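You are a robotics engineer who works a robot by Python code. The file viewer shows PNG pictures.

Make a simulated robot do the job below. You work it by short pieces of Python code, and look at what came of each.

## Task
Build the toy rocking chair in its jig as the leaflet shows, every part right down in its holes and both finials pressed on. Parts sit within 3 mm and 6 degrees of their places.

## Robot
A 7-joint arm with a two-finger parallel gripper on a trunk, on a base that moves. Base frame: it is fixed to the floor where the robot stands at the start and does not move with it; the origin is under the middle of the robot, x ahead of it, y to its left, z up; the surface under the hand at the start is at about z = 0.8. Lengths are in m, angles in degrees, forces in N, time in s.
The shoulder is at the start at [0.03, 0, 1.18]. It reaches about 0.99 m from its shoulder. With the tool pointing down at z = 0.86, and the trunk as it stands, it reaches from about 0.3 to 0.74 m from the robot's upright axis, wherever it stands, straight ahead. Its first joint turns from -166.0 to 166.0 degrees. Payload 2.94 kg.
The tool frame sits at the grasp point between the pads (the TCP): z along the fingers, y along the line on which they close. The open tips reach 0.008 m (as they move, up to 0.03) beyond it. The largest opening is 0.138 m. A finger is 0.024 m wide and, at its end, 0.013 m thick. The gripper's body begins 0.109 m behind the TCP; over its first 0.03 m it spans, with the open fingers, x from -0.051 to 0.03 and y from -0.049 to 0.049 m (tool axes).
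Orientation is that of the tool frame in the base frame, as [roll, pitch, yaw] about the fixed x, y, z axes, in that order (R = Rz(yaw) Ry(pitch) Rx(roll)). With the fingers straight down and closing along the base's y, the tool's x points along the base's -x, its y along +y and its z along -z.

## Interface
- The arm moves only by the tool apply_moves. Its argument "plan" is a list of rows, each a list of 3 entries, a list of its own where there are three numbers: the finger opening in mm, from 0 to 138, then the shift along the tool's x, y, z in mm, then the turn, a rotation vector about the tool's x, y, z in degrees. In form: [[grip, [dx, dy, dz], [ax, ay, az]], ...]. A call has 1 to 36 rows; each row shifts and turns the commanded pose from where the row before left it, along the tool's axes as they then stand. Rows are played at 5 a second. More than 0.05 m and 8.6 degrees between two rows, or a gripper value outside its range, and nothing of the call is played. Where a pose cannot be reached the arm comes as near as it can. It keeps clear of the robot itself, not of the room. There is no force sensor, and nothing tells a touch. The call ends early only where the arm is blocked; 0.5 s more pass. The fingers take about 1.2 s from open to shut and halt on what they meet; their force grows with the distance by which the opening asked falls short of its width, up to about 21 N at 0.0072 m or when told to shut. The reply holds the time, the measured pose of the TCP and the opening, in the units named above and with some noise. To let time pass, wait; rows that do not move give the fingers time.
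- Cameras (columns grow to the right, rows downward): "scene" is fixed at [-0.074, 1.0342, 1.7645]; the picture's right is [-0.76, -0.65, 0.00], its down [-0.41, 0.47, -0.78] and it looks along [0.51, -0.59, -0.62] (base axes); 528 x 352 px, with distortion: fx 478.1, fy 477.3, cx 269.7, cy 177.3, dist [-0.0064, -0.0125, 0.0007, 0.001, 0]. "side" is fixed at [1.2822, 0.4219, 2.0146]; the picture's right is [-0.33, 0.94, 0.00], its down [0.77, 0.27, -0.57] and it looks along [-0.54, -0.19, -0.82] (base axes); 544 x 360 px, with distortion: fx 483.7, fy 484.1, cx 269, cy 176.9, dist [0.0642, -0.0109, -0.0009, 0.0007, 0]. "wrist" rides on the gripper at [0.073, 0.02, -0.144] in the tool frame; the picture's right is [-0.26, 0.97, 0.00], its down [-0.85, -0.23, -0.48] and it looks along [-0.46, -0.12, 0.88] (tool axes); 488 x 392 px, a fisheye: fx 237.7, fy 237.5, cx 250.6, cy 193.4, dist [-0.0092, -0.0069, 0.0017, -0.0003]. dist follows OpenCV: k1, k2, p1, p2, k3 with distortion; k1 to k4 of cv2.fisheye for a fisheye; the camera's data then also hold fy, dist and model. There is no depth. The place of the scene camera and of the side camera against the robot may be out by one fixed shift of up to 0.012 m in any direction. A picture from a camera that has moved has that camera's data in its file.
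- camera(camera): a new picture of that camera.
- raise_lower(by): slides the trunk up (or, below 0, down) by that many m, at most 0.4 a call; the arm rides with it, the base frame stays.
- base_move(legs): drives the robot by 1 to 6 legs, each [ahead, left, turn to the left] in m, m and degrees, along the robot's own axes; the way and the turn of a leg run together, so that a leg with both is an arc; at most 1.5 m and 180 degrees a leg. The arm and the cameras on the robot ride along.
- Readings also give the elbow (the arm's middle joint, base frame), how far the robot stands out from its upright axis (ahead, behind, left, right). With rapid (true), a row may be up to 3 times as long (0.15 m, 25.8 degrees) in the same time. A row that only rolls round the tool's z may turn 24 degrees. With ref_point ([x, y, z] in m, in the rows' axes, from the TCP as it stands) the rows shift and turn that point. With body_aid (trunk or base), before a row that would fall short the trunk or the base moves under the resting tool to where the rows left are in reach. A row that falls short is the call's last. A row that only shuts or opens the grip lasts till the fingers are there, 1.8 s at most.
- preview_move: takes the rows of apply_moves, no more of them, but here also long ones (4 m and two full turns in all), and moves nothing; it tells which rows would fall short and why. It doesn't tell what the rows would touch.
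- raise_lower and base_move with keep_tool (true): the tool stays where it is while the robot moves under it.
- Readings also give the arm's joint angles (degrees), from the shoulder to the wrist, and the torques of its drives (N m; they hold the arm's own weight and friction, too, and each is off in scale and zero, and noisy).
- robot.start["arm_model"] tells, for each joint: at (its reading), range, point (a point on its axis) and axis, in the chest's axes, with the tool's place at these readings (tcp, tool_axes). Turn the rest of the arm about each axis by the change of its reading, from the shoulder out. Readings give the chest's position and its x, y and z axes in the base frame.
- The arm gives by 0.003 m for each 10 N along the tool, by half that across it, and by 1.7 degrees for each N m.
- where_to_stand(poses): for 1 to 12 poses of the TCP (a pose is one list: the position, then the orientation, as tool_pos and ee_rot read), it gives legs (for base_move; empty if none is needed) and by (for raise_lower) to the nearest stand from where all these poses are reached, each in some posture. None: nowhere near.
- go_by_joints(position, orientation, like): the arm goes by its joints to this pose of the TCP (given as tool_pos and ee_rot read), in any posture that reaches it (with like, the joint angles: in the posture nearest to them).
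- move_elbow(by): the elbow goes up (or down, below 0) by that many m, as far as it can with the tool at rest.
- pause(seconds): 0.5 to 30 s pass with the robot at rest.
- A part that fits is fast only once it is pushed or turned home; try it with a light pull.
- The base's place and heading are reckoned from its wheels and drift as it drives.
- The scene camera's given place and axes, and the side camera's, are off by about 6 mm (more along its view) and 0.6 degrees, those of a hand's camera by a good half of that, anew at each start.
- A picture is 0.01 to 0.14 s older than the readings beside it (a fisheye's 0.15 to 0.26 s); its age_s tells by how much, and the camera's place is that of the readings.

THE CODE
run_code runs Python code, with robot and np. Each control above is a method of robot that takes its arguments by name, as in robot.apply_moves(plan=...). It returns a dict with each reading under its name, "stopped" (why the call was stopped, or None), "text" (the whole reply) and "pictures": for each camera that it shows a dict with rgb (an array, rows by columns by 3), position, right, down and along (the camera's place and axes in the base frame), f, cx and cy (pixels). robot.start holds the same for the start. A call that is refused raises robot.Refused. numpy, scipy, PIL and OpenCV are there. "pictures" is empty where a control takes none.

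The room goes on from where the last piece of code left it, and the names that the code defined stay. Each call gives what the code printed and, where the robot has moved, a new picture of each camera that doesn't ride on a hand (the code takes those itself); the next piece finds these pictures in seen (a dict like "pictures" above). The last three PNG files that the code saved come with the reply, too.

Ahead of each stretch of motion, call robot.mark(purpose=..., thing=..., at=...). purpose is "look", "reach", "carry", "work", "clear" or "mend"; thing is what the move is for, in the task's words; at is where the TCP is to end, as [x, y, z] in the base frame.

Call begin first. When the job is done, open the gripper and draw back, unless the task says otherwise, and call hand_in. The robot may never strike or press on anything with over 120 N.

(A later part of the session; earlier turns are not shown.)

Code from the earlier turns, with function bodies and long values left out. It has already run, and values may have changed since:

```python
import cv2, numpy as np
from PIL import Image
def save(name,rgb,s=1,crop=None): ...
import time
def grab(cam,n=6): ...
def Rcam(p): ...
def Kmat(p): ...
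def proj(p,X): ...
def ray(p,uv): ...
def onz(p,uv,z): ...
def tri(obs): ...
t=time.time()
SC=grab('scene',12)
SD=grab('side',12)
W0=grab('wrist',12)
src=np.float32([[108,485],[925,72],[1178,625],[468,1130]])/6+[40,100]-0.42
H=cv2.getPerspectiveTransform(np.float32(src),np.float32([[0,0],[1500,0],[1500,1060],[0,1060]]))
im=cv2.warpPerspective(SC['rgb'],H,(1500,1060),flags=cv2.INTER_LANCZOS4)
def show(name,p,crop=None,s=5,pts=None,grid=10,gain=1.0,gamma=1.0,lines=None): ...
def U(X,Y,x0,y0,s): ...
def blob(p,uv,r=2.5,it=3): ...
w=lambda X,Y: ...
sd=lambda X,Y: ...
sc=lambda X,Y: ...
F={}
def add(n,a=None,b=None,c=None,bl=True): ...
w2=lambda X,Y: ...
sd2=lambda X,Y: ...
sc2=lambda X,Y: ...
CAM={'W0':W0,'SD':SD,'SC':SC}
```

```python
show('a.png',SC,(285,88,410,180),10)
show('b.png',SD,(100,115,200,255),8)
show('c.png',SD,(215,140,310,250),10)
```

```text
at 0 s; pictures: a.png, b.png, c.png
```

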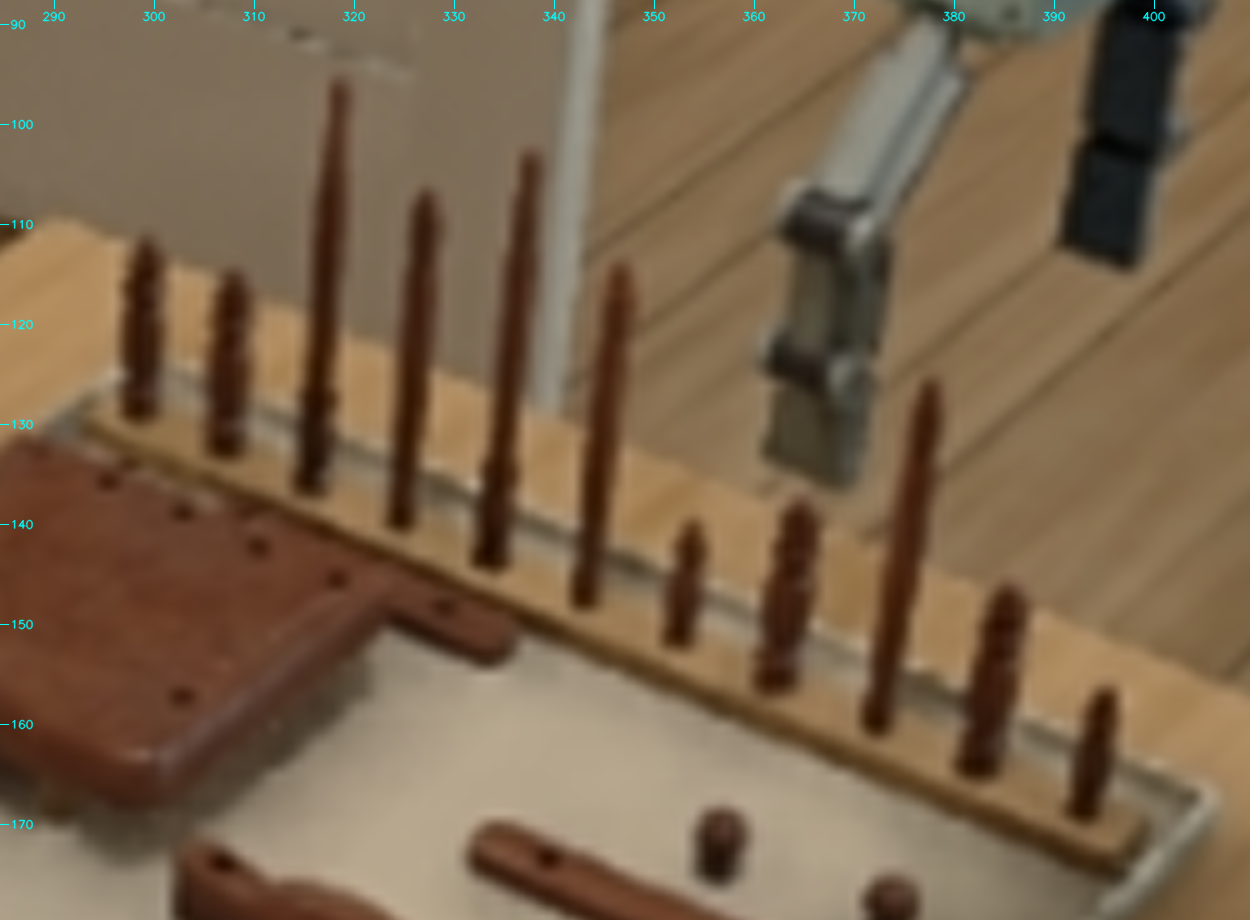

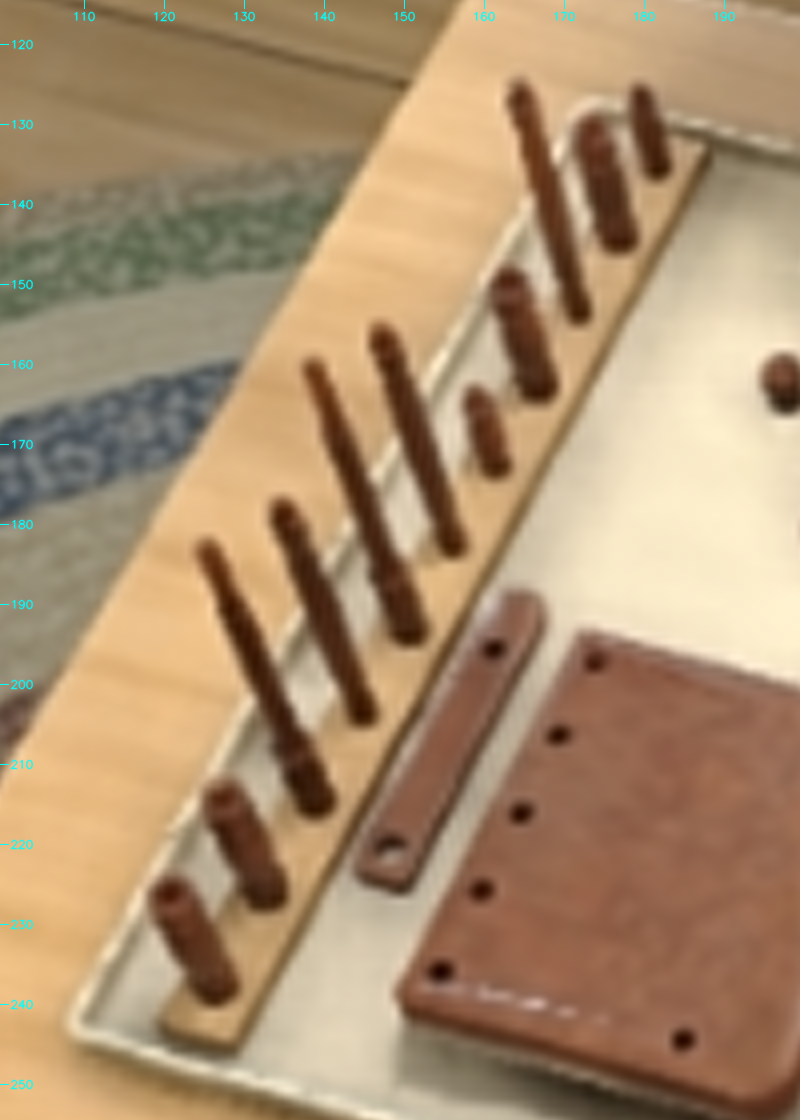

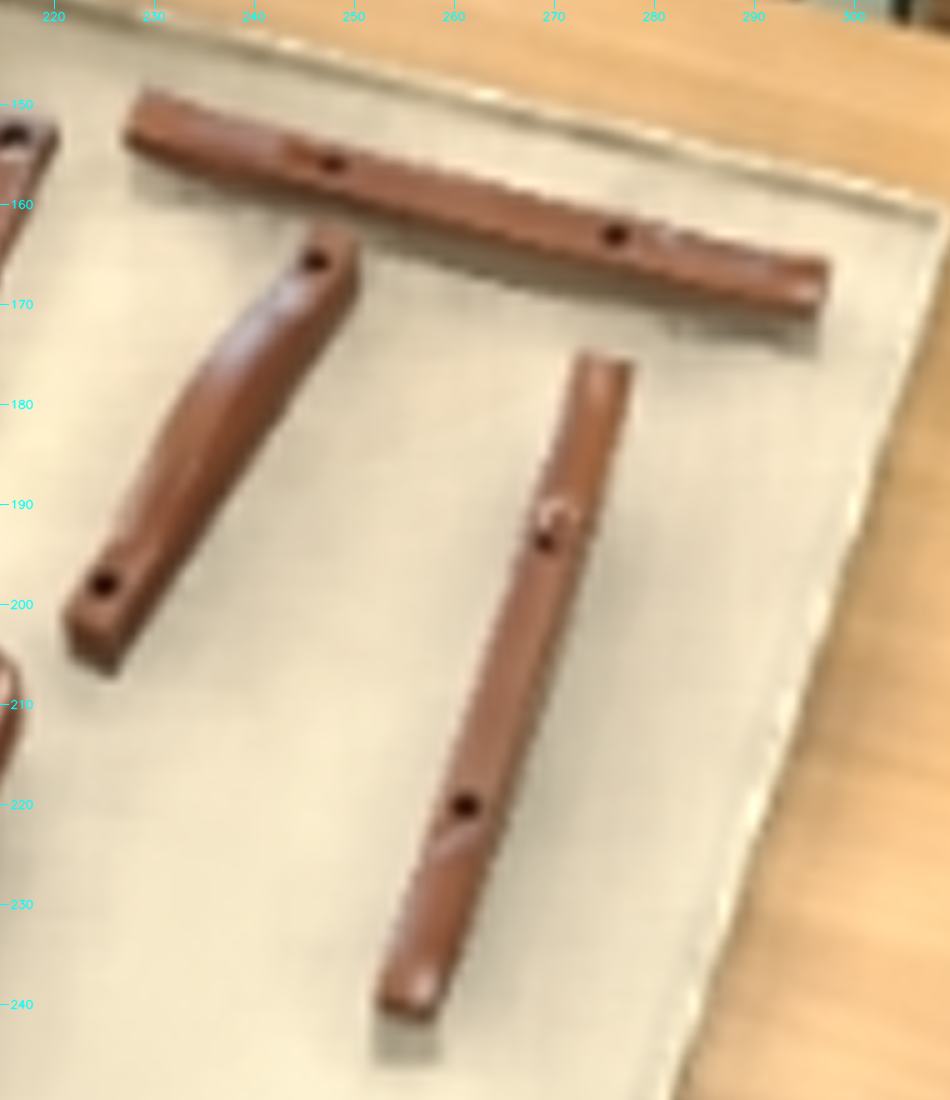

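```python
from scipy.spatial.transform import Rotation as Rot
from scipy.optimize import least_squares
a_=lambda X,Y:U(X,Y,285,88,10); b_=lambda X,Y:U(X,Y,100,115,8); c_=lambda X,Y:U(X,Y,215,140,10)
tipSC=[(1106,692),(1009,590),(931,383),(801,504),(693,524),(621,264),(531,153),(428,192),(340,81),(235,274),(148,241)]
tipSD=[(641,92),(594,124),(519,88),(509,279),(478,394),(381,332),(314,365),(283,507),(208,547),(222,793),(171,888)]
tipW=[(124,343),(151,466),None,(243,649),(301,695),(300,926),(336,1048),(386,1050),None,(466,1035),(496,1080)]
for i in range(11):
    add('p%d'%i,w(*tipW[i]) if tipW[i] else None,b_(*tipSD[i]),a_(*tipSC[i]),bl=False)
add('rAe1',w(622,232),c_(138,110),None,bl=False)
add('rAe2',w(1215,94),c_(826,278),sc(627,842),bl=False)
add('rBe1',w(1098,238),c_(606,358),sc(609,735),bl=False)
add('rBe2',w(1153,706),c_(406,1002),sc(253,570),bl=False)
add('tab_nr',U(265,298,0,0,2.5),np.array([162.5,108.5]),np.array([436.5,167.5]),bl=False)
def adj(p,d):
    q=dict(p); R=Rot.from_rotvec(d[3:6]).as_matrix()
    q['position']=p['position']+d[:3]
    for k in ('right','down','along'): q[k]=R@p[k]
    return q
names=list(F); X0=np.array([tri([(CAM[k],u) for k,u in F[n].items()])[0] for n in names])
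def res(x):
    cams={k:adj(CAM[k],x[6*i:6*i+6]) for i,k in enumerate(('W0','SD','SC'))}
    P=x[18:].reshape(-1,3); r=[]
    for n,X in zip(names,P):
        sg=0.2 if n[0] in 'ras' and 'e' not in n and n!='a1b' else 0.6
        for k,u in F[n].items(): r.append((proj(cams[k],X)-u)/sg)
    r.append(x[0:3]/0.002);r.append(x[3:6]/np.radians(0.25))
    for o in (6,12): r.append(x[o:o+3]/0.007);r.append(x[o+3:o+6]/np.radians(0.4))
    return np.concatenate(r)
s=least_squares(res,np.r_[np.zeros(18),X0.ravel()],loss='soft_l1',x_scale=0.001)
print(s.cost,s.x[:18].reshape(3,6)*[1000,1000,1000,57.3,57.3,57.3])
P=dict(zip(names,s.x[18:].reshape(-1,3)))
C={k:adj(CAM[k],s.x[6*i:6*i+6]) for i,k in enumerate(('W0','SD','SC'))}
for n in names: print(n,P[n],[np.round(proj(C[k],P[n])-u,1) for k,u in F[n].items()])
baseSC=[(1085,812),(978,768),(877,728),(776,685),(679,641),(585,602),(490,561),(401,523),(311,487),(225,450),(139,413)]
print([onz(C['SD'],np.array(u),0.8) for u in [(162.5,108.5),(467,180),(65,272)]])
```

```text
20.544993406517904 [[-0.2164  0.2838 -0.239  -0.1274  0.0251  0.0557]
 [ 1.4368 -1.3521  1.4454  0.0196 -0.3384 -0.1897]
 [ 1.247  -2.2188  1.5262  0.0254  0.1382  0.1674]]
rA1 [0.4598 0.0604 0.8302] [array([ 0.1, -0. ]), array([-0.1,  0.1]), array([ 0.2, -0. ])]
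rA2 [0.4565 0.1515 0.8304] [array([ 0., -0.]), array([-0.,  0.]), array([ 0., -0.])]
rB1 [0.5679 0.1679 0.83  ] [array([0., 0.]), array([ 0., -0.])]
rB2 [0.6572 0.1763 0.8306] [array([-0.3,  0.2]), array([ 0.3, -0.3]), array([-0.1,  0.2])]
rail1 [0.4958 0.0694 0.8302] [array([-0., -0.]), array([0.1, 0.1]), array([-0. , -0.1])]
rail2 [0.6233 0.0524 0.83  ] [array([-0.1, -0. ]), array([ 0.1, -0. ]), array([-0.1, -0. ])]
a1s [ 0.5589 -0.0379  0.8135] [array([-0. , -0.1]), array([0. , 0.1]), array([-0. , -0.3])]
a2s [ 0.6674 -0.1325  0.8117] [array([-0.1,  0. ]), array([0.1, 0. ]), array([-0., -0.])]
s1 [ 0.6781 -0.0809  0.8455] [array([ 0., -0.]), array([0. , 0.1]), array([ 0.1, -0.1])]
s2 [ 0.7098 -0.0794  0.8455] [array([-0., -0.]), array([0.1, 0.2]), array([ 0.2, -0.1])]
s3 [ 0.7421 -0.0786  0.8452] [array([ 0.1, -0. ]), array([-0.1, -0. ]), array([0., 0.])]
s4 [ 0.7739 -0.0774  0.8454] [array([-0., -0.]), array([ 0., -0.]), array([-0.1, -0. ])]
s5 [ 0.8057 -0.0773  0.8435] [array([-0. , -0.1]), array([-0.1,  0.1])]
s6 [0.6747 0.0074 0.8459] [array([0.1, 0. ]), array([-0. ,  0.1]), array([ 0.2, -0. ])]
s7 [0.8034 0.0116 0.8457] [array([ 0.2, -0. ]), array([-0.2,  0. ]), array([0.1, 0.1])]
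a1b [ 0.4707 -0.0421  0.8119] [array([-0.2, -0. ]), array([0.3, 0.1]), array([-0. , -0.2])]
j_nr [0.39   0.3644 0.8266] [array([-0.3,  0. ]), array([ 0.5, -0.1]), array([-0.1, -0.2])]
j_nl [0.384  0.5547 0.8273] [array([-0.2, -0.2]), array([-0.2,  0.1])]
j_fl [0.6335 0.5633 0.8272] [array([-0.1, -0.1]), array([-0.1,  0. ])]
j_fr [0.6404 0.3734 0.8241] [array([-0.2,  0.1]), array([ 0.2, -0.1])]
tray_nr [ 0.4155 -0.2156  0.8075] [array([ 0., -0.]), array([-0.2, -0.4]), array([-0.3,  0.2])]
tray_fl [0.8361 0.2583 0.8064] [array([ 0.4, -0.2]), array([-0.4,  0. ])]
fin1 [ 0.4611 -0.0876  0.8153] [array([0., 0.]), array([-0.1, -0.2]), array([-0.1,  0.2])]
fin2 [ 0.521  -0.0813  0.8155] [array([-0. ,  0.1]), array([ 0.1, -0. ]), array([0.1, 0.1])]
p0 [ 0.4416 -0.1728  0.8613] [array([ 0.1, -0.2]), array([-0.3, -0.2]), array([-0.3, -0.1])]
p1 [ 0.4791 -0.1699  0.8849] [array([-0., -0.]), array([-0.1, -0.2]), array([-0.2,  0.1])]
p2 [ 0.5176 -0.1696  0.9478] [array([-0.1, -0.1]), array([-0.1,  0.1])]
p3 [ 0.5557 -0.1682  0.8838] [array([0.1, 0.1]), array([-0.2, -0.3]), array([-0.1,  0.5])]
p4 [ 0.594  -0.1659  0.8615] [array([-0., -0.]), array([-0.1, -0.1]), array([-0.2,  0.1])]
p5 [ 0.6328 -0.1654  0.9479] [array([0., 0.]), array([-0.1, -0.1]), array([-0.1,  0.1])]
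p6 [ 0.6699 -0.1634  0.9756] [array([-0.2,  0.3]), array([0.3, 0.1]), array([0. , 0.4])]
p7 [ 0.7089 -0.1625  0.9475] [array([ 0.1, -0.1]), array([-0.2, -0.2]), array([-0.1,  0.1])]
p8 [ 0.7468 -0.161   0.9769] [array([-0., -0.]), array([-0.,  0.])]
p9 [ 0.7855 -0.1604  0.8844] [array([0.1, 0.1]), array([-0.2, -0.2]), array([-0.2,  0.5])]
p10 [ 0.8234 -0.1581  0.8852] [array([ 0.1, -0. ]), array([-0.2, -0.2]), array([-0.3,  0.2])]
rAe1 [ 0.4604 -0.0035  0.8312] [array([ 0.1, -0. ]), array([-0.2, -0. ])]
rAe2 [0.4539 0.2169 0.8338] [array([ 0.1, -0.3]), array([-0.2,  0.2]), array([-0.1, -0.2])]
rBe1 [0.5012 0.1634 0.8319] [array([0.2, 0.5]), array([-0.2, -0.1]), array([0.7, 1. ])]
rBe2 [0.7221 0.1801 0.8318] [array([ 0.3, -0.3]), array([-0.6, -0. ]), array([-0.1, -0.1])]
tab_nr [ 0.3398 -0.2935  0.7946] [array([0., 1.]), array([ 0.3, -0.5]), array([0.2, 1.2])]
[array([ 0.3462, -0.2903,  0.8   ]), array([0.3068, 0.7069, 0.8   ]), array([ 0.9615, -0.2702,  0.8   ])]
at 0 s; pictures: none, as the robot has not moved
```

```python
show('a.png',SC,(300,130,528,352),5,gamma=0.7,grid=20)
show('b.png',SD,(170,0,350,150),7,grid=20)
show('c.png',SC,(340,0,470,145),8,gamma=0.8,grid=20)
for u in [(208,33),(258,20),(178,30),(283,5)]: print([onz(C['W0'],u,z) for z in (0.05,0.2,0.4)])
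```

```text
[array([ 0.0877, -0.1281,  0.05  ]), array([ 0.1224, -0.1104,  0.2   ]), array([ 0.1687, -0.0868,  0.4   ])]
[array([0.0909, 0.1147, 0.05  ]), array([0.1253, 0.1014, 0.2   ]), array([0.171 , 0.0835, 0.4   ])]
[array([ 0.0168, -0.2626,  0.05  ]), array([ 0.0606, -0.2277,  0.2   ]), array([ 0.119 , -0.1811,  0.4   ])]
[array([0.037 , 0.2513, 0.05  ]), array([0.0782, 0.2204, 0.2   ]), array([0.1332, 0.1793, 0.4   ])]
at 0 s; pictures: a.png, b.png, c.png
```

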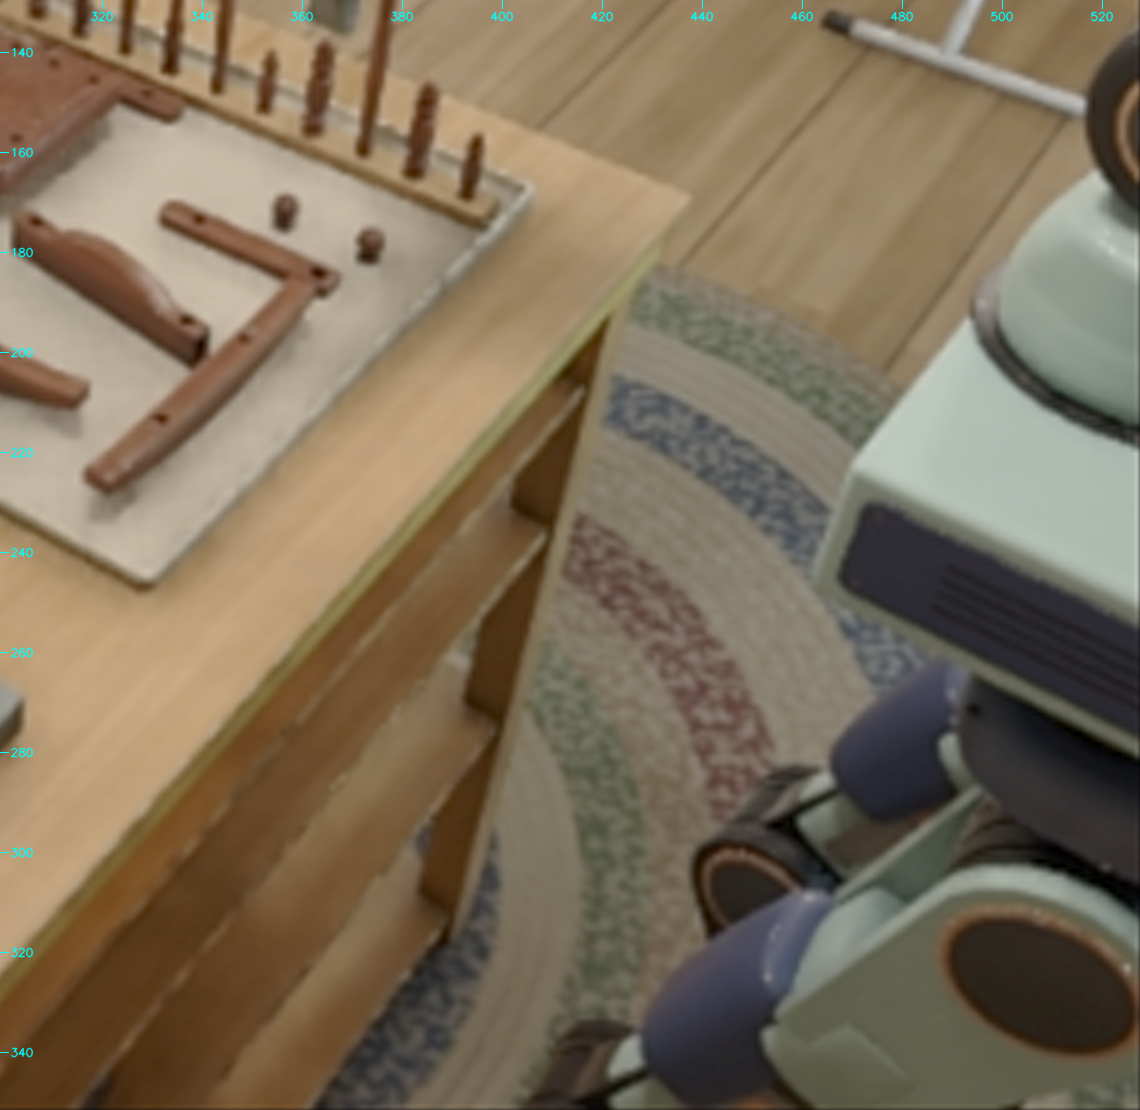

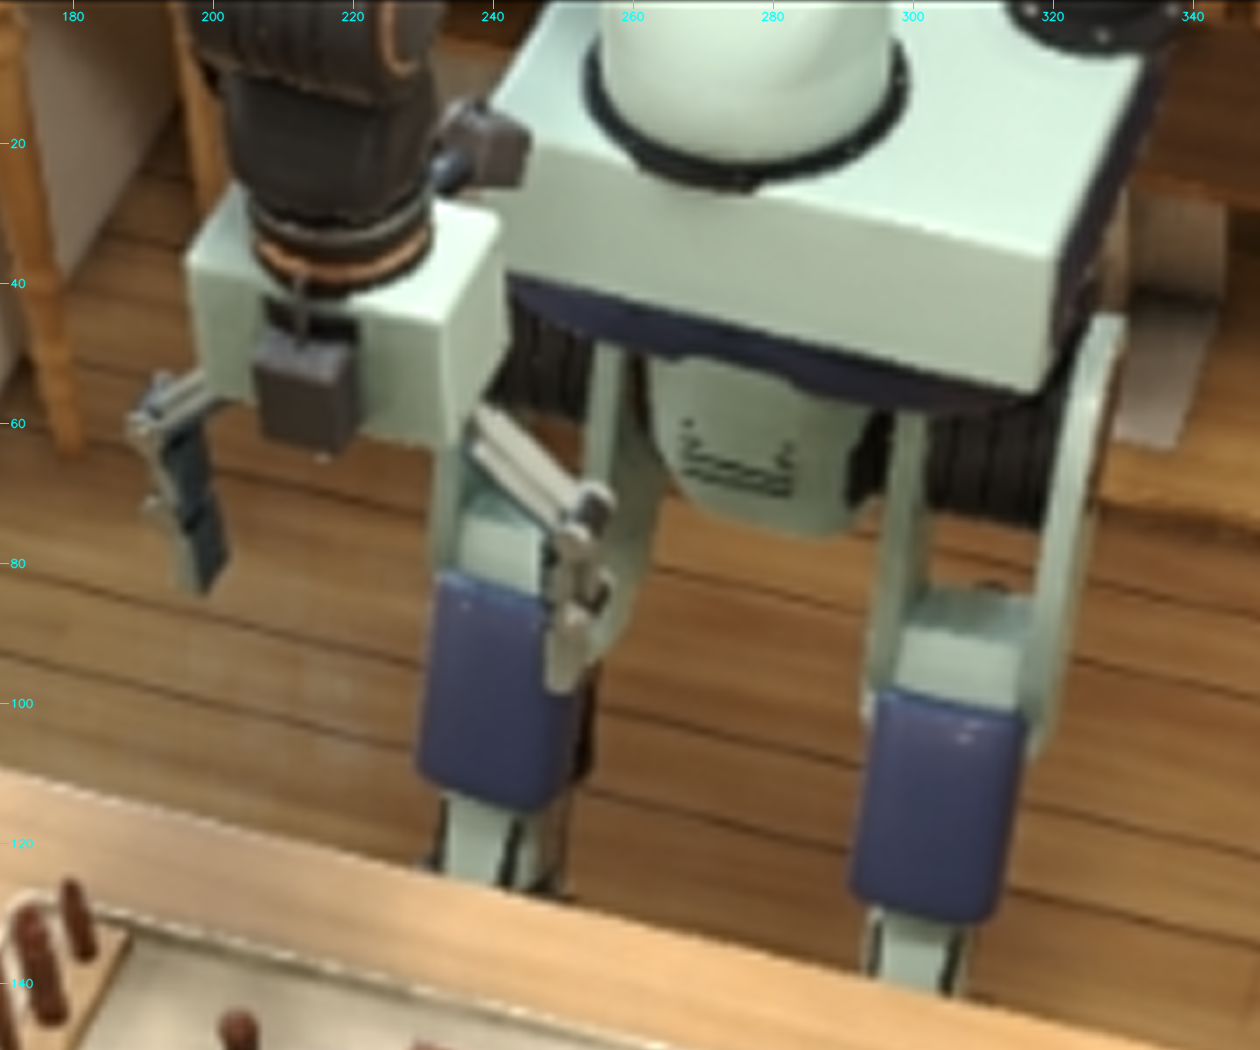

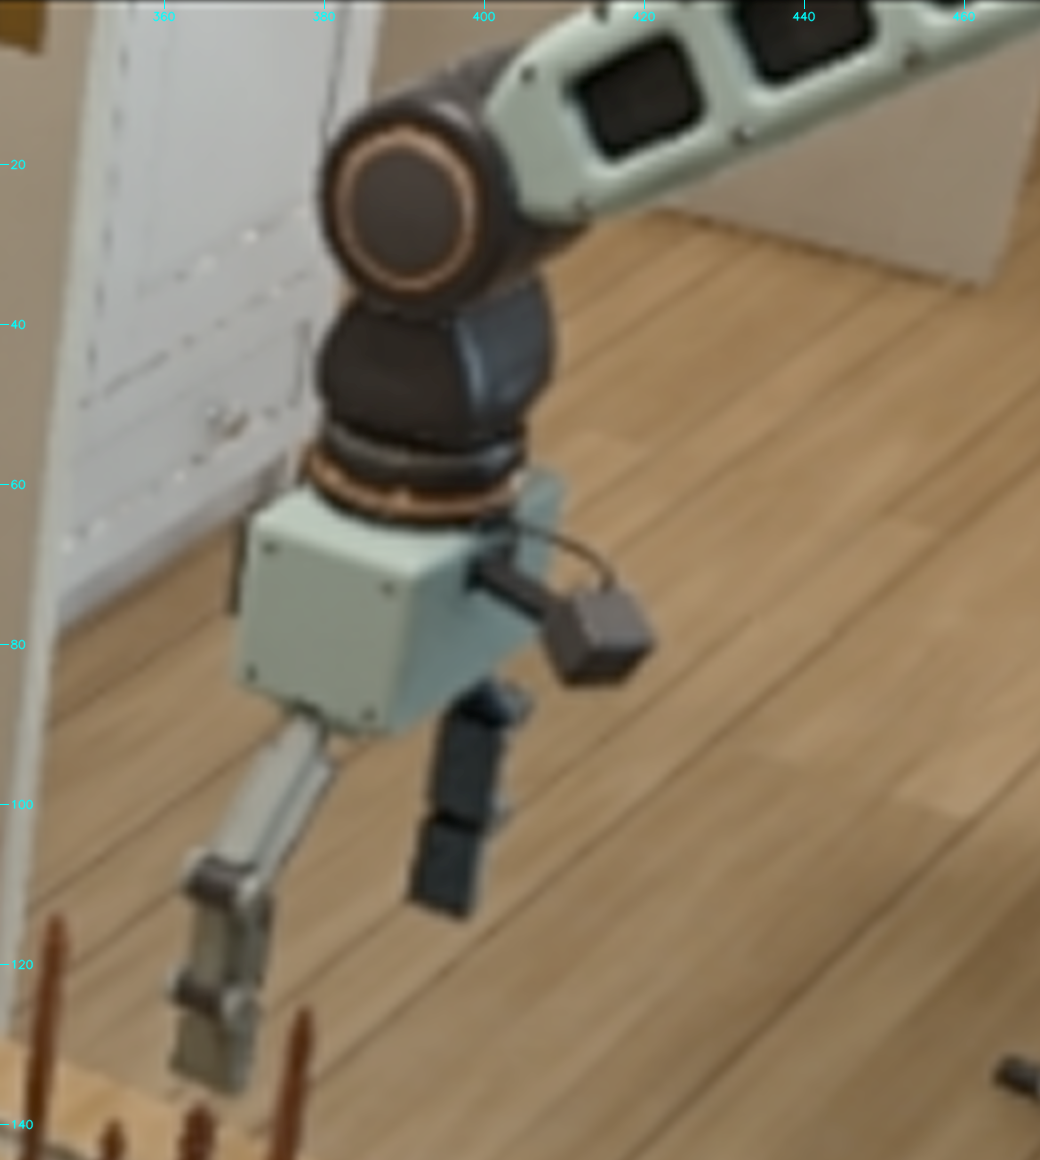

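```python
print('leg foot',onz(C['SC'],U(440,938,300,130,5),0.0),onz(C['SC'],U(440,938,300,130,5),0.06), 'top',onz(C['SC'],U(658,246,300,130,5),0.77),onz(C['SC'],U(690,198,300,130,5),0.8))
print('edge',[onz(C['SC'],U(*u,300,130,5),0.8) for u in [(690,198),(400,520),(5,950)]])
print('edgeW',[onz(C['W0'],np.array(u)/2.5,0.8) for u in [(265,298),(600,152),(1000,86)]])
AM=robot.start['arm_model']
def fk(q,chest=np.zeros(3),yaw=0):
    R=np.eye(3);t=np.zeros(3);pts=[];axs=[]
    for i in range(7):
        a=np.array(AM['axis'][i]);a/=np.linalg.norm(a);p=np.array(AM['point'][i])
        pts.append(R@p+t);axs.append(R@a)
        Ri=Rot.from_rotvec(a*np.radians(q[i]-AM['at'][i])).as_matrix()
        t=R@(p-Ri@p)+t;R=R@Ri
    Z=Rot.from_euler('z',yaw,degrees=True).as_matrix()
    return Z@(R@np.array(AM['tcp'])+t)+chest, Z@R@np.array(AM['tool_axes']).T, np.array(pts)@Z.T+chest, np.array(axs)@Z.T
for q4 in (2,10,20,30,40,50,60):
    p,R,pts,_=fk([0,0,0,q4,0,0,0]); print(q4,np.linalg.norm(pts[5]-pts[1]))
print(fk([0]*7))
def ori(yaw=0,tilt=0):
    # yaw 0: camera on the robot's side, closing along y; tilt>0: fingers lean away from the camera side
    return Rot.from_euler('z',yaw,degrees=True).as_matrix()@Rot.from_euler('y',-tilt,degrees=True).as_matrix()@np.diag([-1.,1,-1])
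def eul(R): return list(Rot.from_matrix(R).as_euler('xyz',degrees=True))
print(robot.where_to_stand(poses=[[0.7855,-0.16,0.88]+eul(ori(0,0))]))
print(robot.where_to_stand(poses=[[0.8234,-0.158,0.88]+eul(ori(0,0))]))
```

```text
leg foot [ 0.3584 -0.245   0.    ] [ 0.3437 -0.2016  0.06  ] top [ 0.3389 -0.2628  0.77  ] [ 0.3339 -0.2854  0.8   ]
edge [array([ 0.3339, -0.2854,  0.8   ]), array([0.3226, 0.1033, 0.8   ]), array([0.3145, 0.4746, 0.8   ])]
edgeW [array([ 0.3389, -0.2883,  0.8   ]), array([ 0.3276, -0.0011,  0.8   ]), array([0.3176, 0.3179, 0.8   ])]
2 0.711056555945441
10 0.7132362245433719
20 0.711075681181811
30 0.70350450207203
40 0.6905803438753574
50 0.6724016313680535
60 0.6491068143414485
(array([0.03 , 0.   , 0.982]), array([[ 1.    , -0.0001, -0.0001],
       [ 0.0001,  1.    ,  0.0001],
       [ 0.0001, -0.0001,  1.    ]]), array([[ 0.03  ,  0.    , -0.14  ],
       [ 0.03  ,  0.    ,  0.    ],
       [ 0.03  ,  0.    ,  0.108 ],
       [ 0.0642, -0.    ,  0.36  ],
       [ 0.0301, -0.    ,  0.4721],
       [ 0.03  , -0.    ,  0.71  ],
       [ 0.03  , -0.    ,  0.78  ]]), array([[ 0.    ,  0.    , -1.    ],
       [ 0.    ,  1.    ,  0.    ],
       [ 0.0001, -0.    ,  1.    ],
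       [-0.    ,  1.    , -0.    ],
       [ 0.    , -0.    ,  1.    ],
       [-0.    ,  1.    , -0.0001],
       [-0.0001,  0.0001,  1.    ]]))
{'stopped': None, 'text': 'legs: [[0.45, -0.6, 0.0]]\nby: 0.0', 'legs': [[0.45, -0.6, 0.0]], 'by': 0.0, 'pictures': {}}
{'stopped': None, 'text': 'legs: [[0.45, -0.6, 0.0]]\nby: 0.0', 'legs': [[0.45, -0.6, 0.0]], 'by': 0.0, 'pictures': {}}
at 0 s; pictures: scene, side
```

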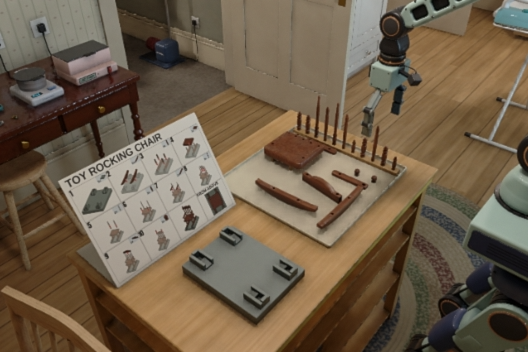

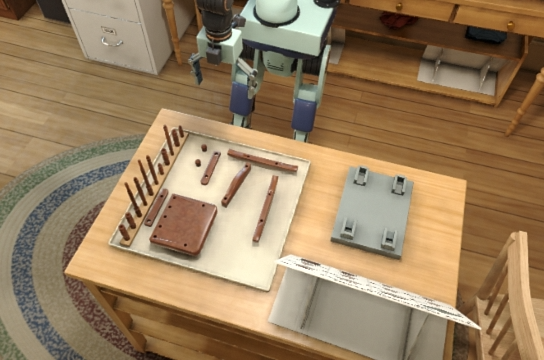

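```python
for x in (0.72,0.74,0.75,0.76,0.77,0.78,0.80):
    print(x,robot.where_to_stand(poses=[[x,0.0,0.90]+eul(ori(0,0))])['text'].replace('\n',' '))
for t in (10,15,20,25,30):
    print(t,robot.where_to_stand(poses=[[0.8234,-0.158,0.88]+eul(ori(-10,t)),[0.56,0.53,0.90]+eul(ori(0,0))])['text'].replace('\n',' '))
show('a.png',SC,(255,125,335,178),14,gamma=0.7)
show('b.png',SD,(140,185,225,265),12,gamma=0.8)
show('c.png',W0,(230,210,330,295),11,gamma=0.7)
```

```text
0.72 legs: [[0.675, -0.6, 0.0]] by: 0.0
0.74 legs: [[0.675, -0.6, 0.0]] by: 0.0
0.75 legs: [[0.675, -0.6, 0.0]] by: 0.0
0.76 legs: [[0.675, -0.6, 0.0]] by: 0.0
0.77 legs: [[0.675, -0.6, 0.0]] by: 0.0
0.78 legs: [[0.675, -0.6, 0.0]] by: 0.0
0.8 legs: [[0.75, -0.6, 0.0]] by: 0.0
10 legs: None by: None
15 legs: None by: None
20 legs: None by: None
25 legs: None by: None
30 legs: None by: None
at 0 s; pictures: scene, side, a.png, b.png, c.png
```

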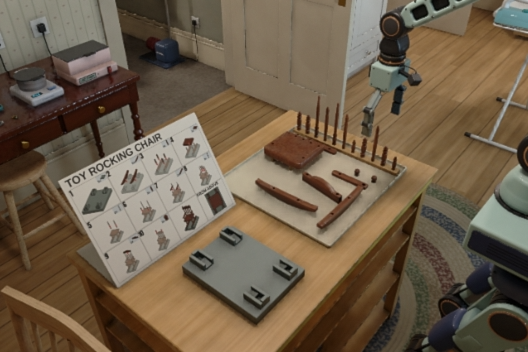

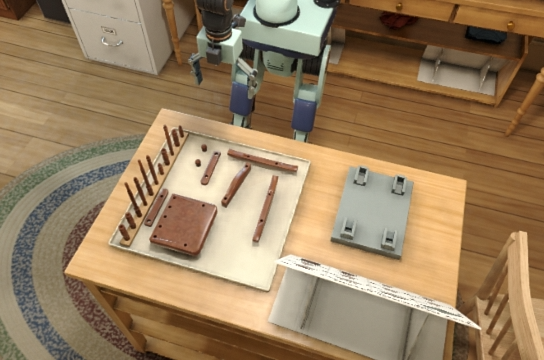

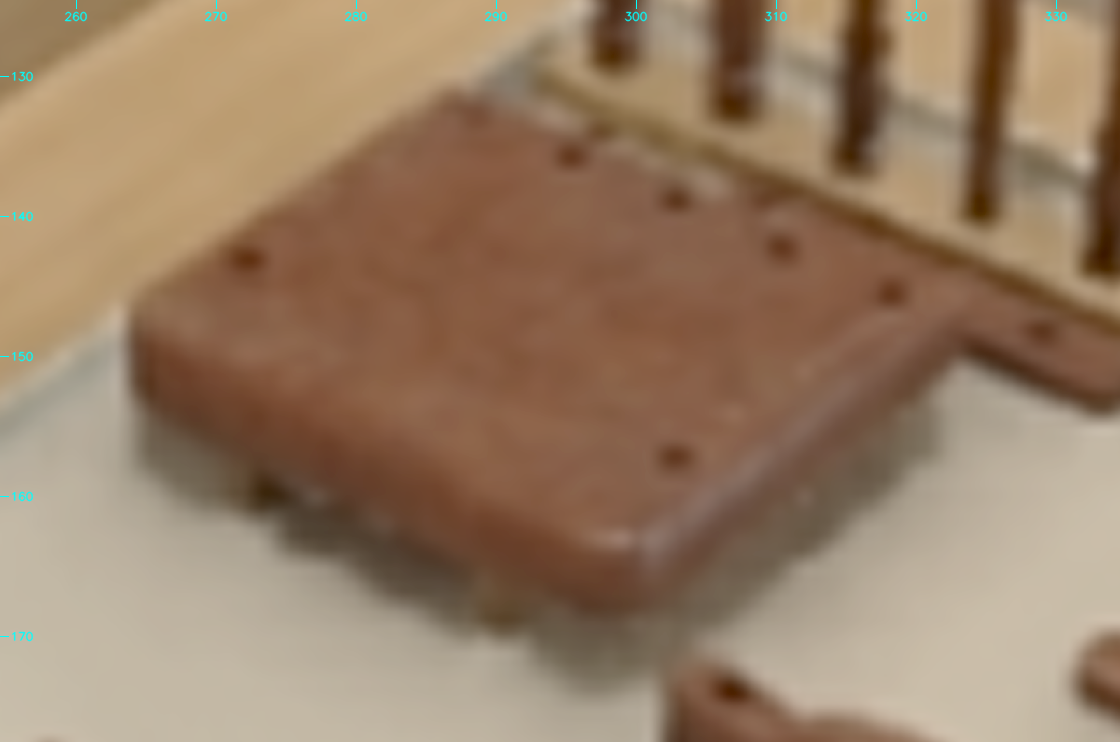

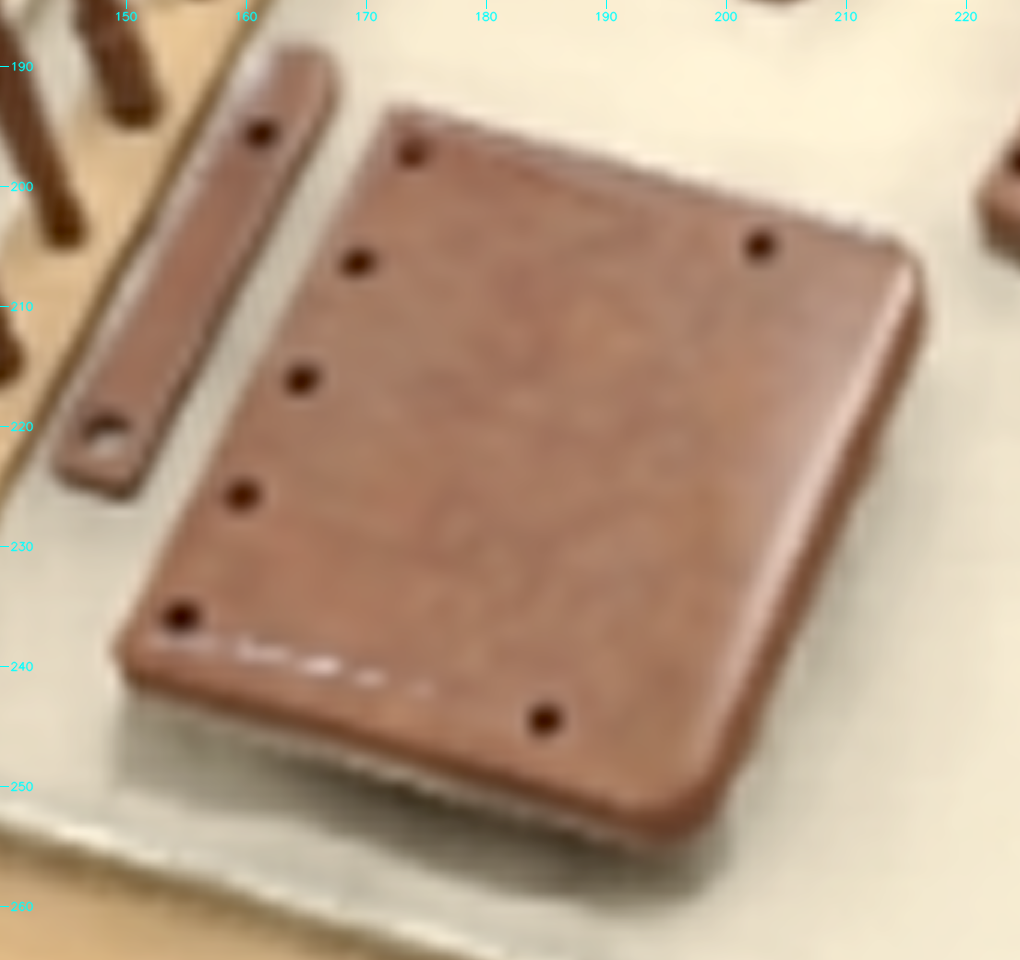

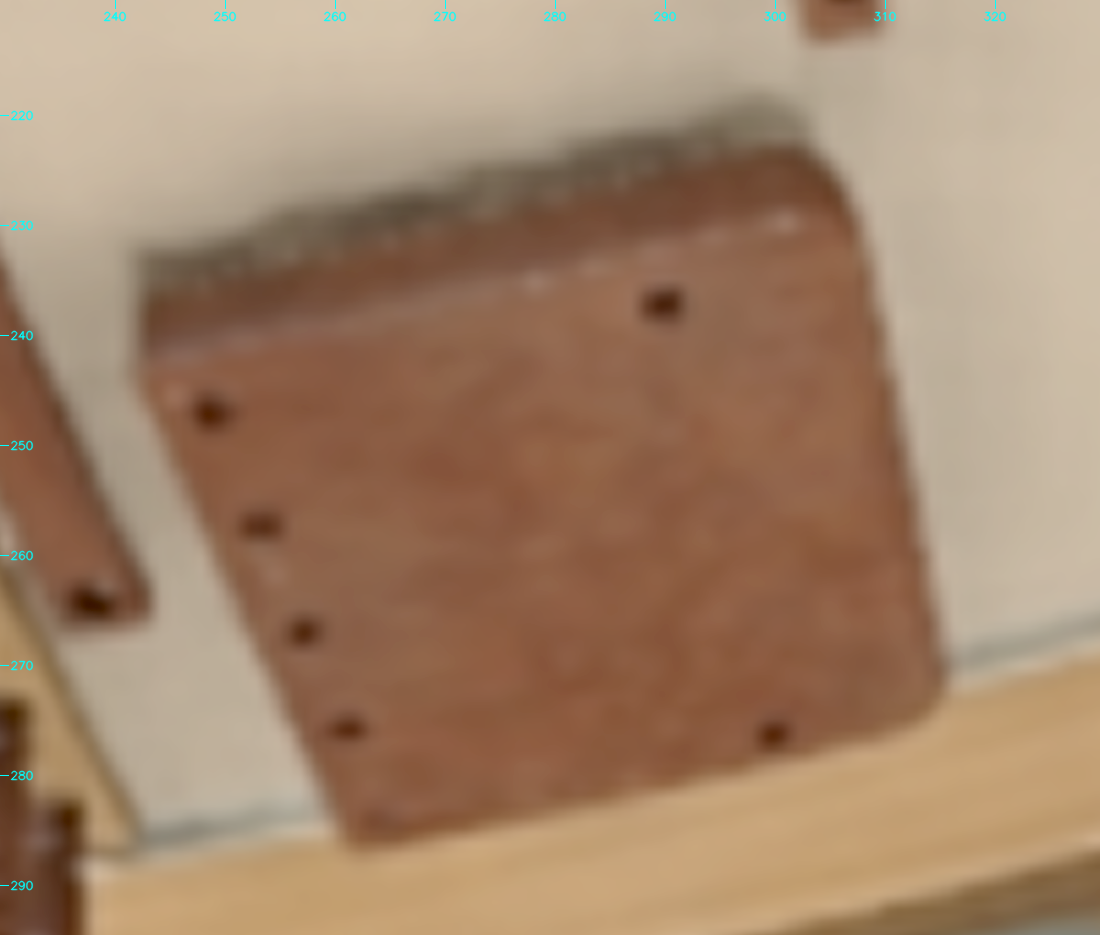

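```python
def frame(o,yaw):
    T=np.eye(4);T[:3,:3]=Rot.from_euler('z',yaw,degrees=True).as_matrix();T[:3,3]=o;return T
def tf(T,X): return np.asarray(X,float)@T[:3,:3].T+T[:3,3]
def ortho(p,T,ur,vr,w=0,res=0.00025,gamma=0.8,grid=0.01,pts=None,gain=1.0):
    # picture: right = local x, up = local y, plane local z=w
    us=np.arange(ur[0],ur[1],res);vs=np.arange(vr[1],vr[0],-res)
    uu,vv=np.meshgrid(us,vs);X=tf(T,np.stack([uu,vv,np.full_like(uu,w)],-1))
    q=proj(p,X).astype(np.float32)
    im=cv2.remap(p['rgb'],q[...,0],q[...,1],cv2.INTER_CUBIC)
    im=np.ascontiguousarray(np.clip(255*gain*(im/255.)**gamma,0,255).astype(np.uint8))
    if grid:
        for k in range(int(np.ceil(ur[0]/grid)),int(np.floor(ur[1]/grid))+1):
            x=int(round((k*grid-ur[0])/res));cv2.line(im,(x,0),(x,7),(0,255,255),1)
            if k%2==0:cv2.putText(im,'%d'%round(k*grid*1000),(x-10,19),0,0.36,(0,255,255),1,cv2.LINE_AA)
            for j in range(int(np.ceil(vr[0]/grid)),int(np.floor(vr[1]/grid))+1):
                y=int(round((vr[1]-j*grid)/res));cv2.circle(im,(x,y),0,(0,255,255),1)
        for j in range(int(np.ceil(vr[0]/grid)),int(np.floor(vr[1]/grid))+1):
            y=int(round((vr[1]-j*grid)/res));cv2.line(im,(0,y),(7,y),(0,255,255),1)
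            if j%2==0:cv2.putText(im,'%d'%round(j*grid*1000),(9,y+4),0,0.36,(0,255,255),1,cv2.LINE_AA)
    if pts is not None:
        for u in pts: cv2.drawMarker(im,(int(round((u[0]-ur[0])/res)),int(round((vr[1]-u[1])/res))),(0,255,0),cv2.MARKER_CROSS,11,1)
    return im
def out(name,*ims,ax=1):
    h=max(i.shape[1-ax] for i in ims)
    ims=[np.pad(i,((0,h-i.shape[0]),(0,4),(0,0))) if ax==1 else np.pad(i,((0,4),(0,h-i.shape[1]),(0,0))) for i in ims]
    Image.fromarray(np.concatenate(ims,ax)).save(name)
Ts=frame(P['s3'],1.9)
out('a.png',*[ortho(C[k],Ts,(-0.1,0.1),(-0.04,0.15),res=0.00035) for k in ('W0','SD','SC')])
Tj=frame([0.512,0.464,0.8265],2.05)
out('b.png',*[ortho(C[k],Tj,(-0.14,0.14),(-0.11,0.11),res=0.0004) for k in ('SD','SC')])
```

```text
at 0 s; pictures: a.png, b.png
```

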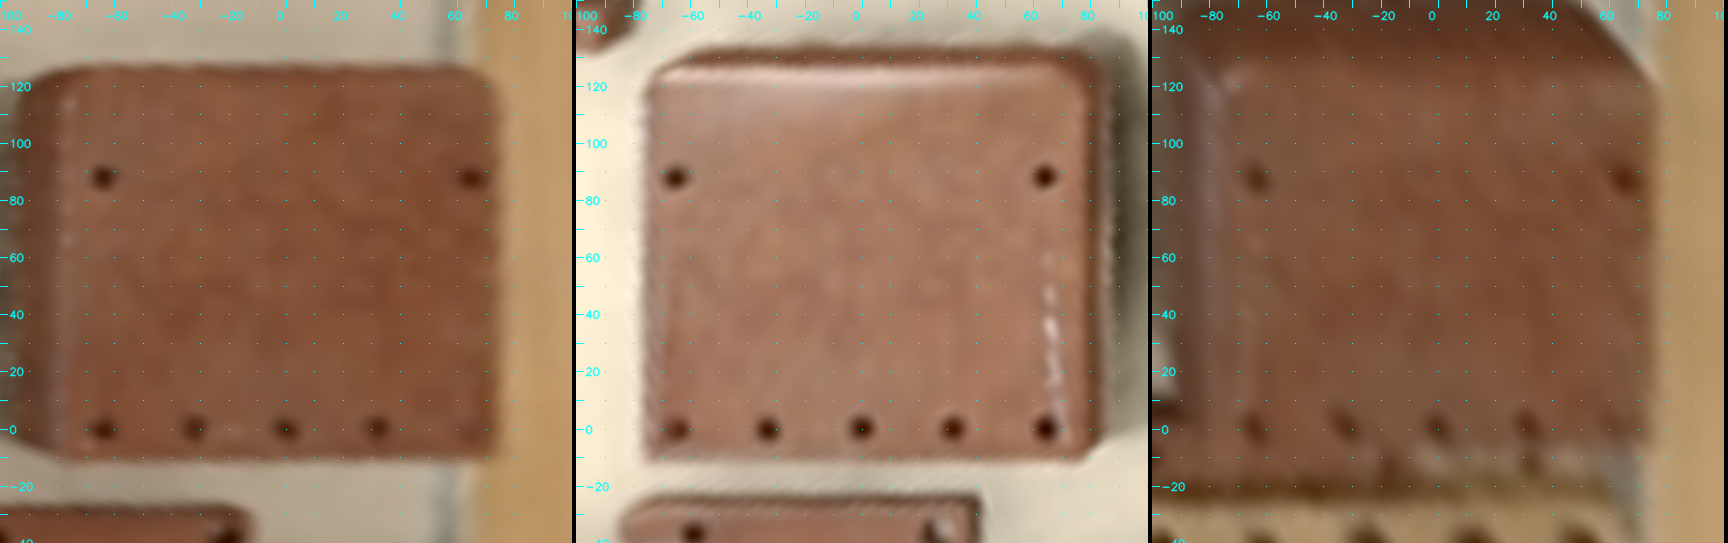

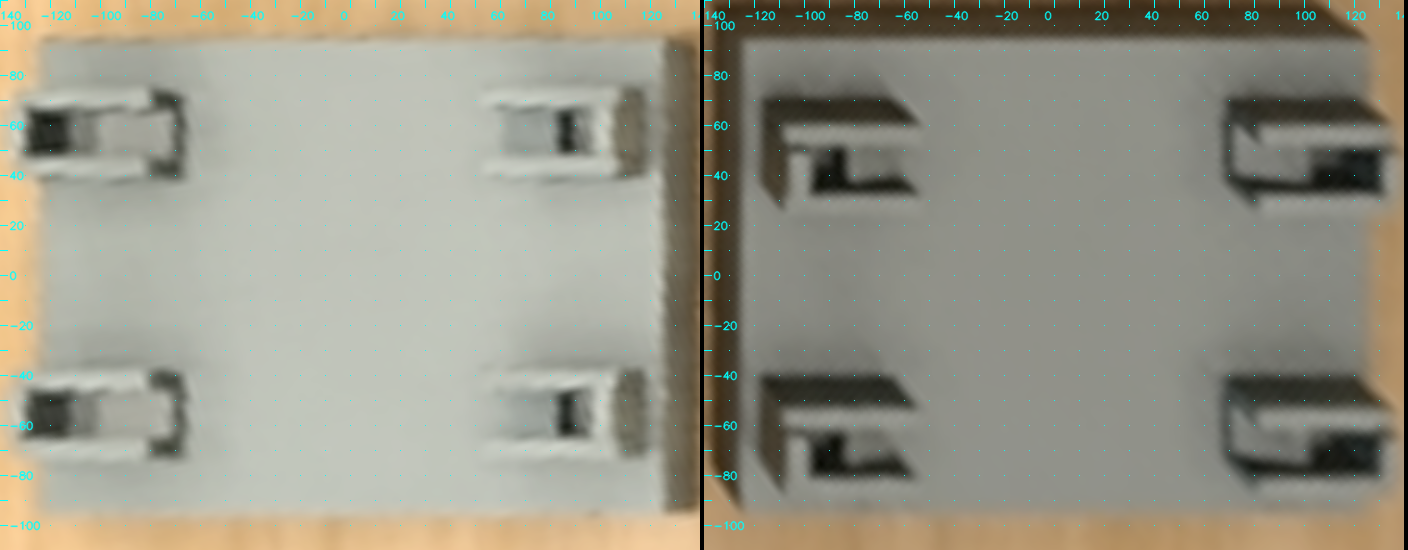

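```python
robot.mark(purpose='reach',thing='rocker',at=[0.458,0.106,0.85])
r=robot.base_move(legs=[[0.022,0.10,0]])
print(r['text'])
W1=grab('wrist',4);print({a:b for a,b in W1.items() if a in('position','right','down','along','age_s')})
show('a.png',W1,None,3,pts=[proj(W1,P[n]) for n in P],grid=20)
```

```text
time: 1.7
tool_pos: [0.4539, 0.0873, 1.0772]
ee_rot: [180.0, 0.1, 179.9]
finger_gap: 0.1382
joint angles: [2.4, 10.6, 1.0, 115.6, -0.2, 53.8, -1.3]
joint torques: [-0.54, -11.98, 0.31, -8.07, -0.15, -0.09, -0.08]
elbow: [0.1536, 0.0938, 1.5287]
trunk travel left (down, up): [-0.4, 0.054]
robot x, y, heading: [0.0231, 0.0956, -0.0]
stands out: [0.483, 0.283, 0.283, 0.283]
chest position: [0.0224, 0.0978, 1.1802]
chest axes: [[1.0, -0.0016, -0.0001], [0.0016, 1.0, -0.0002], [0.0001, 0.0002, 1.0]]
{'position': array([0.3832, 0.106 , 1.221 ]), 'right': array([0.2627, 0.9649, 0.0006]), 'down': array([ 0.8482, -0.2312,  0.4766]), 'along': array([ 0.46  , -0.1246, -0.8792]), 'age_s': 0.223}
at 2 s; pictures: scene, side, a.png
```

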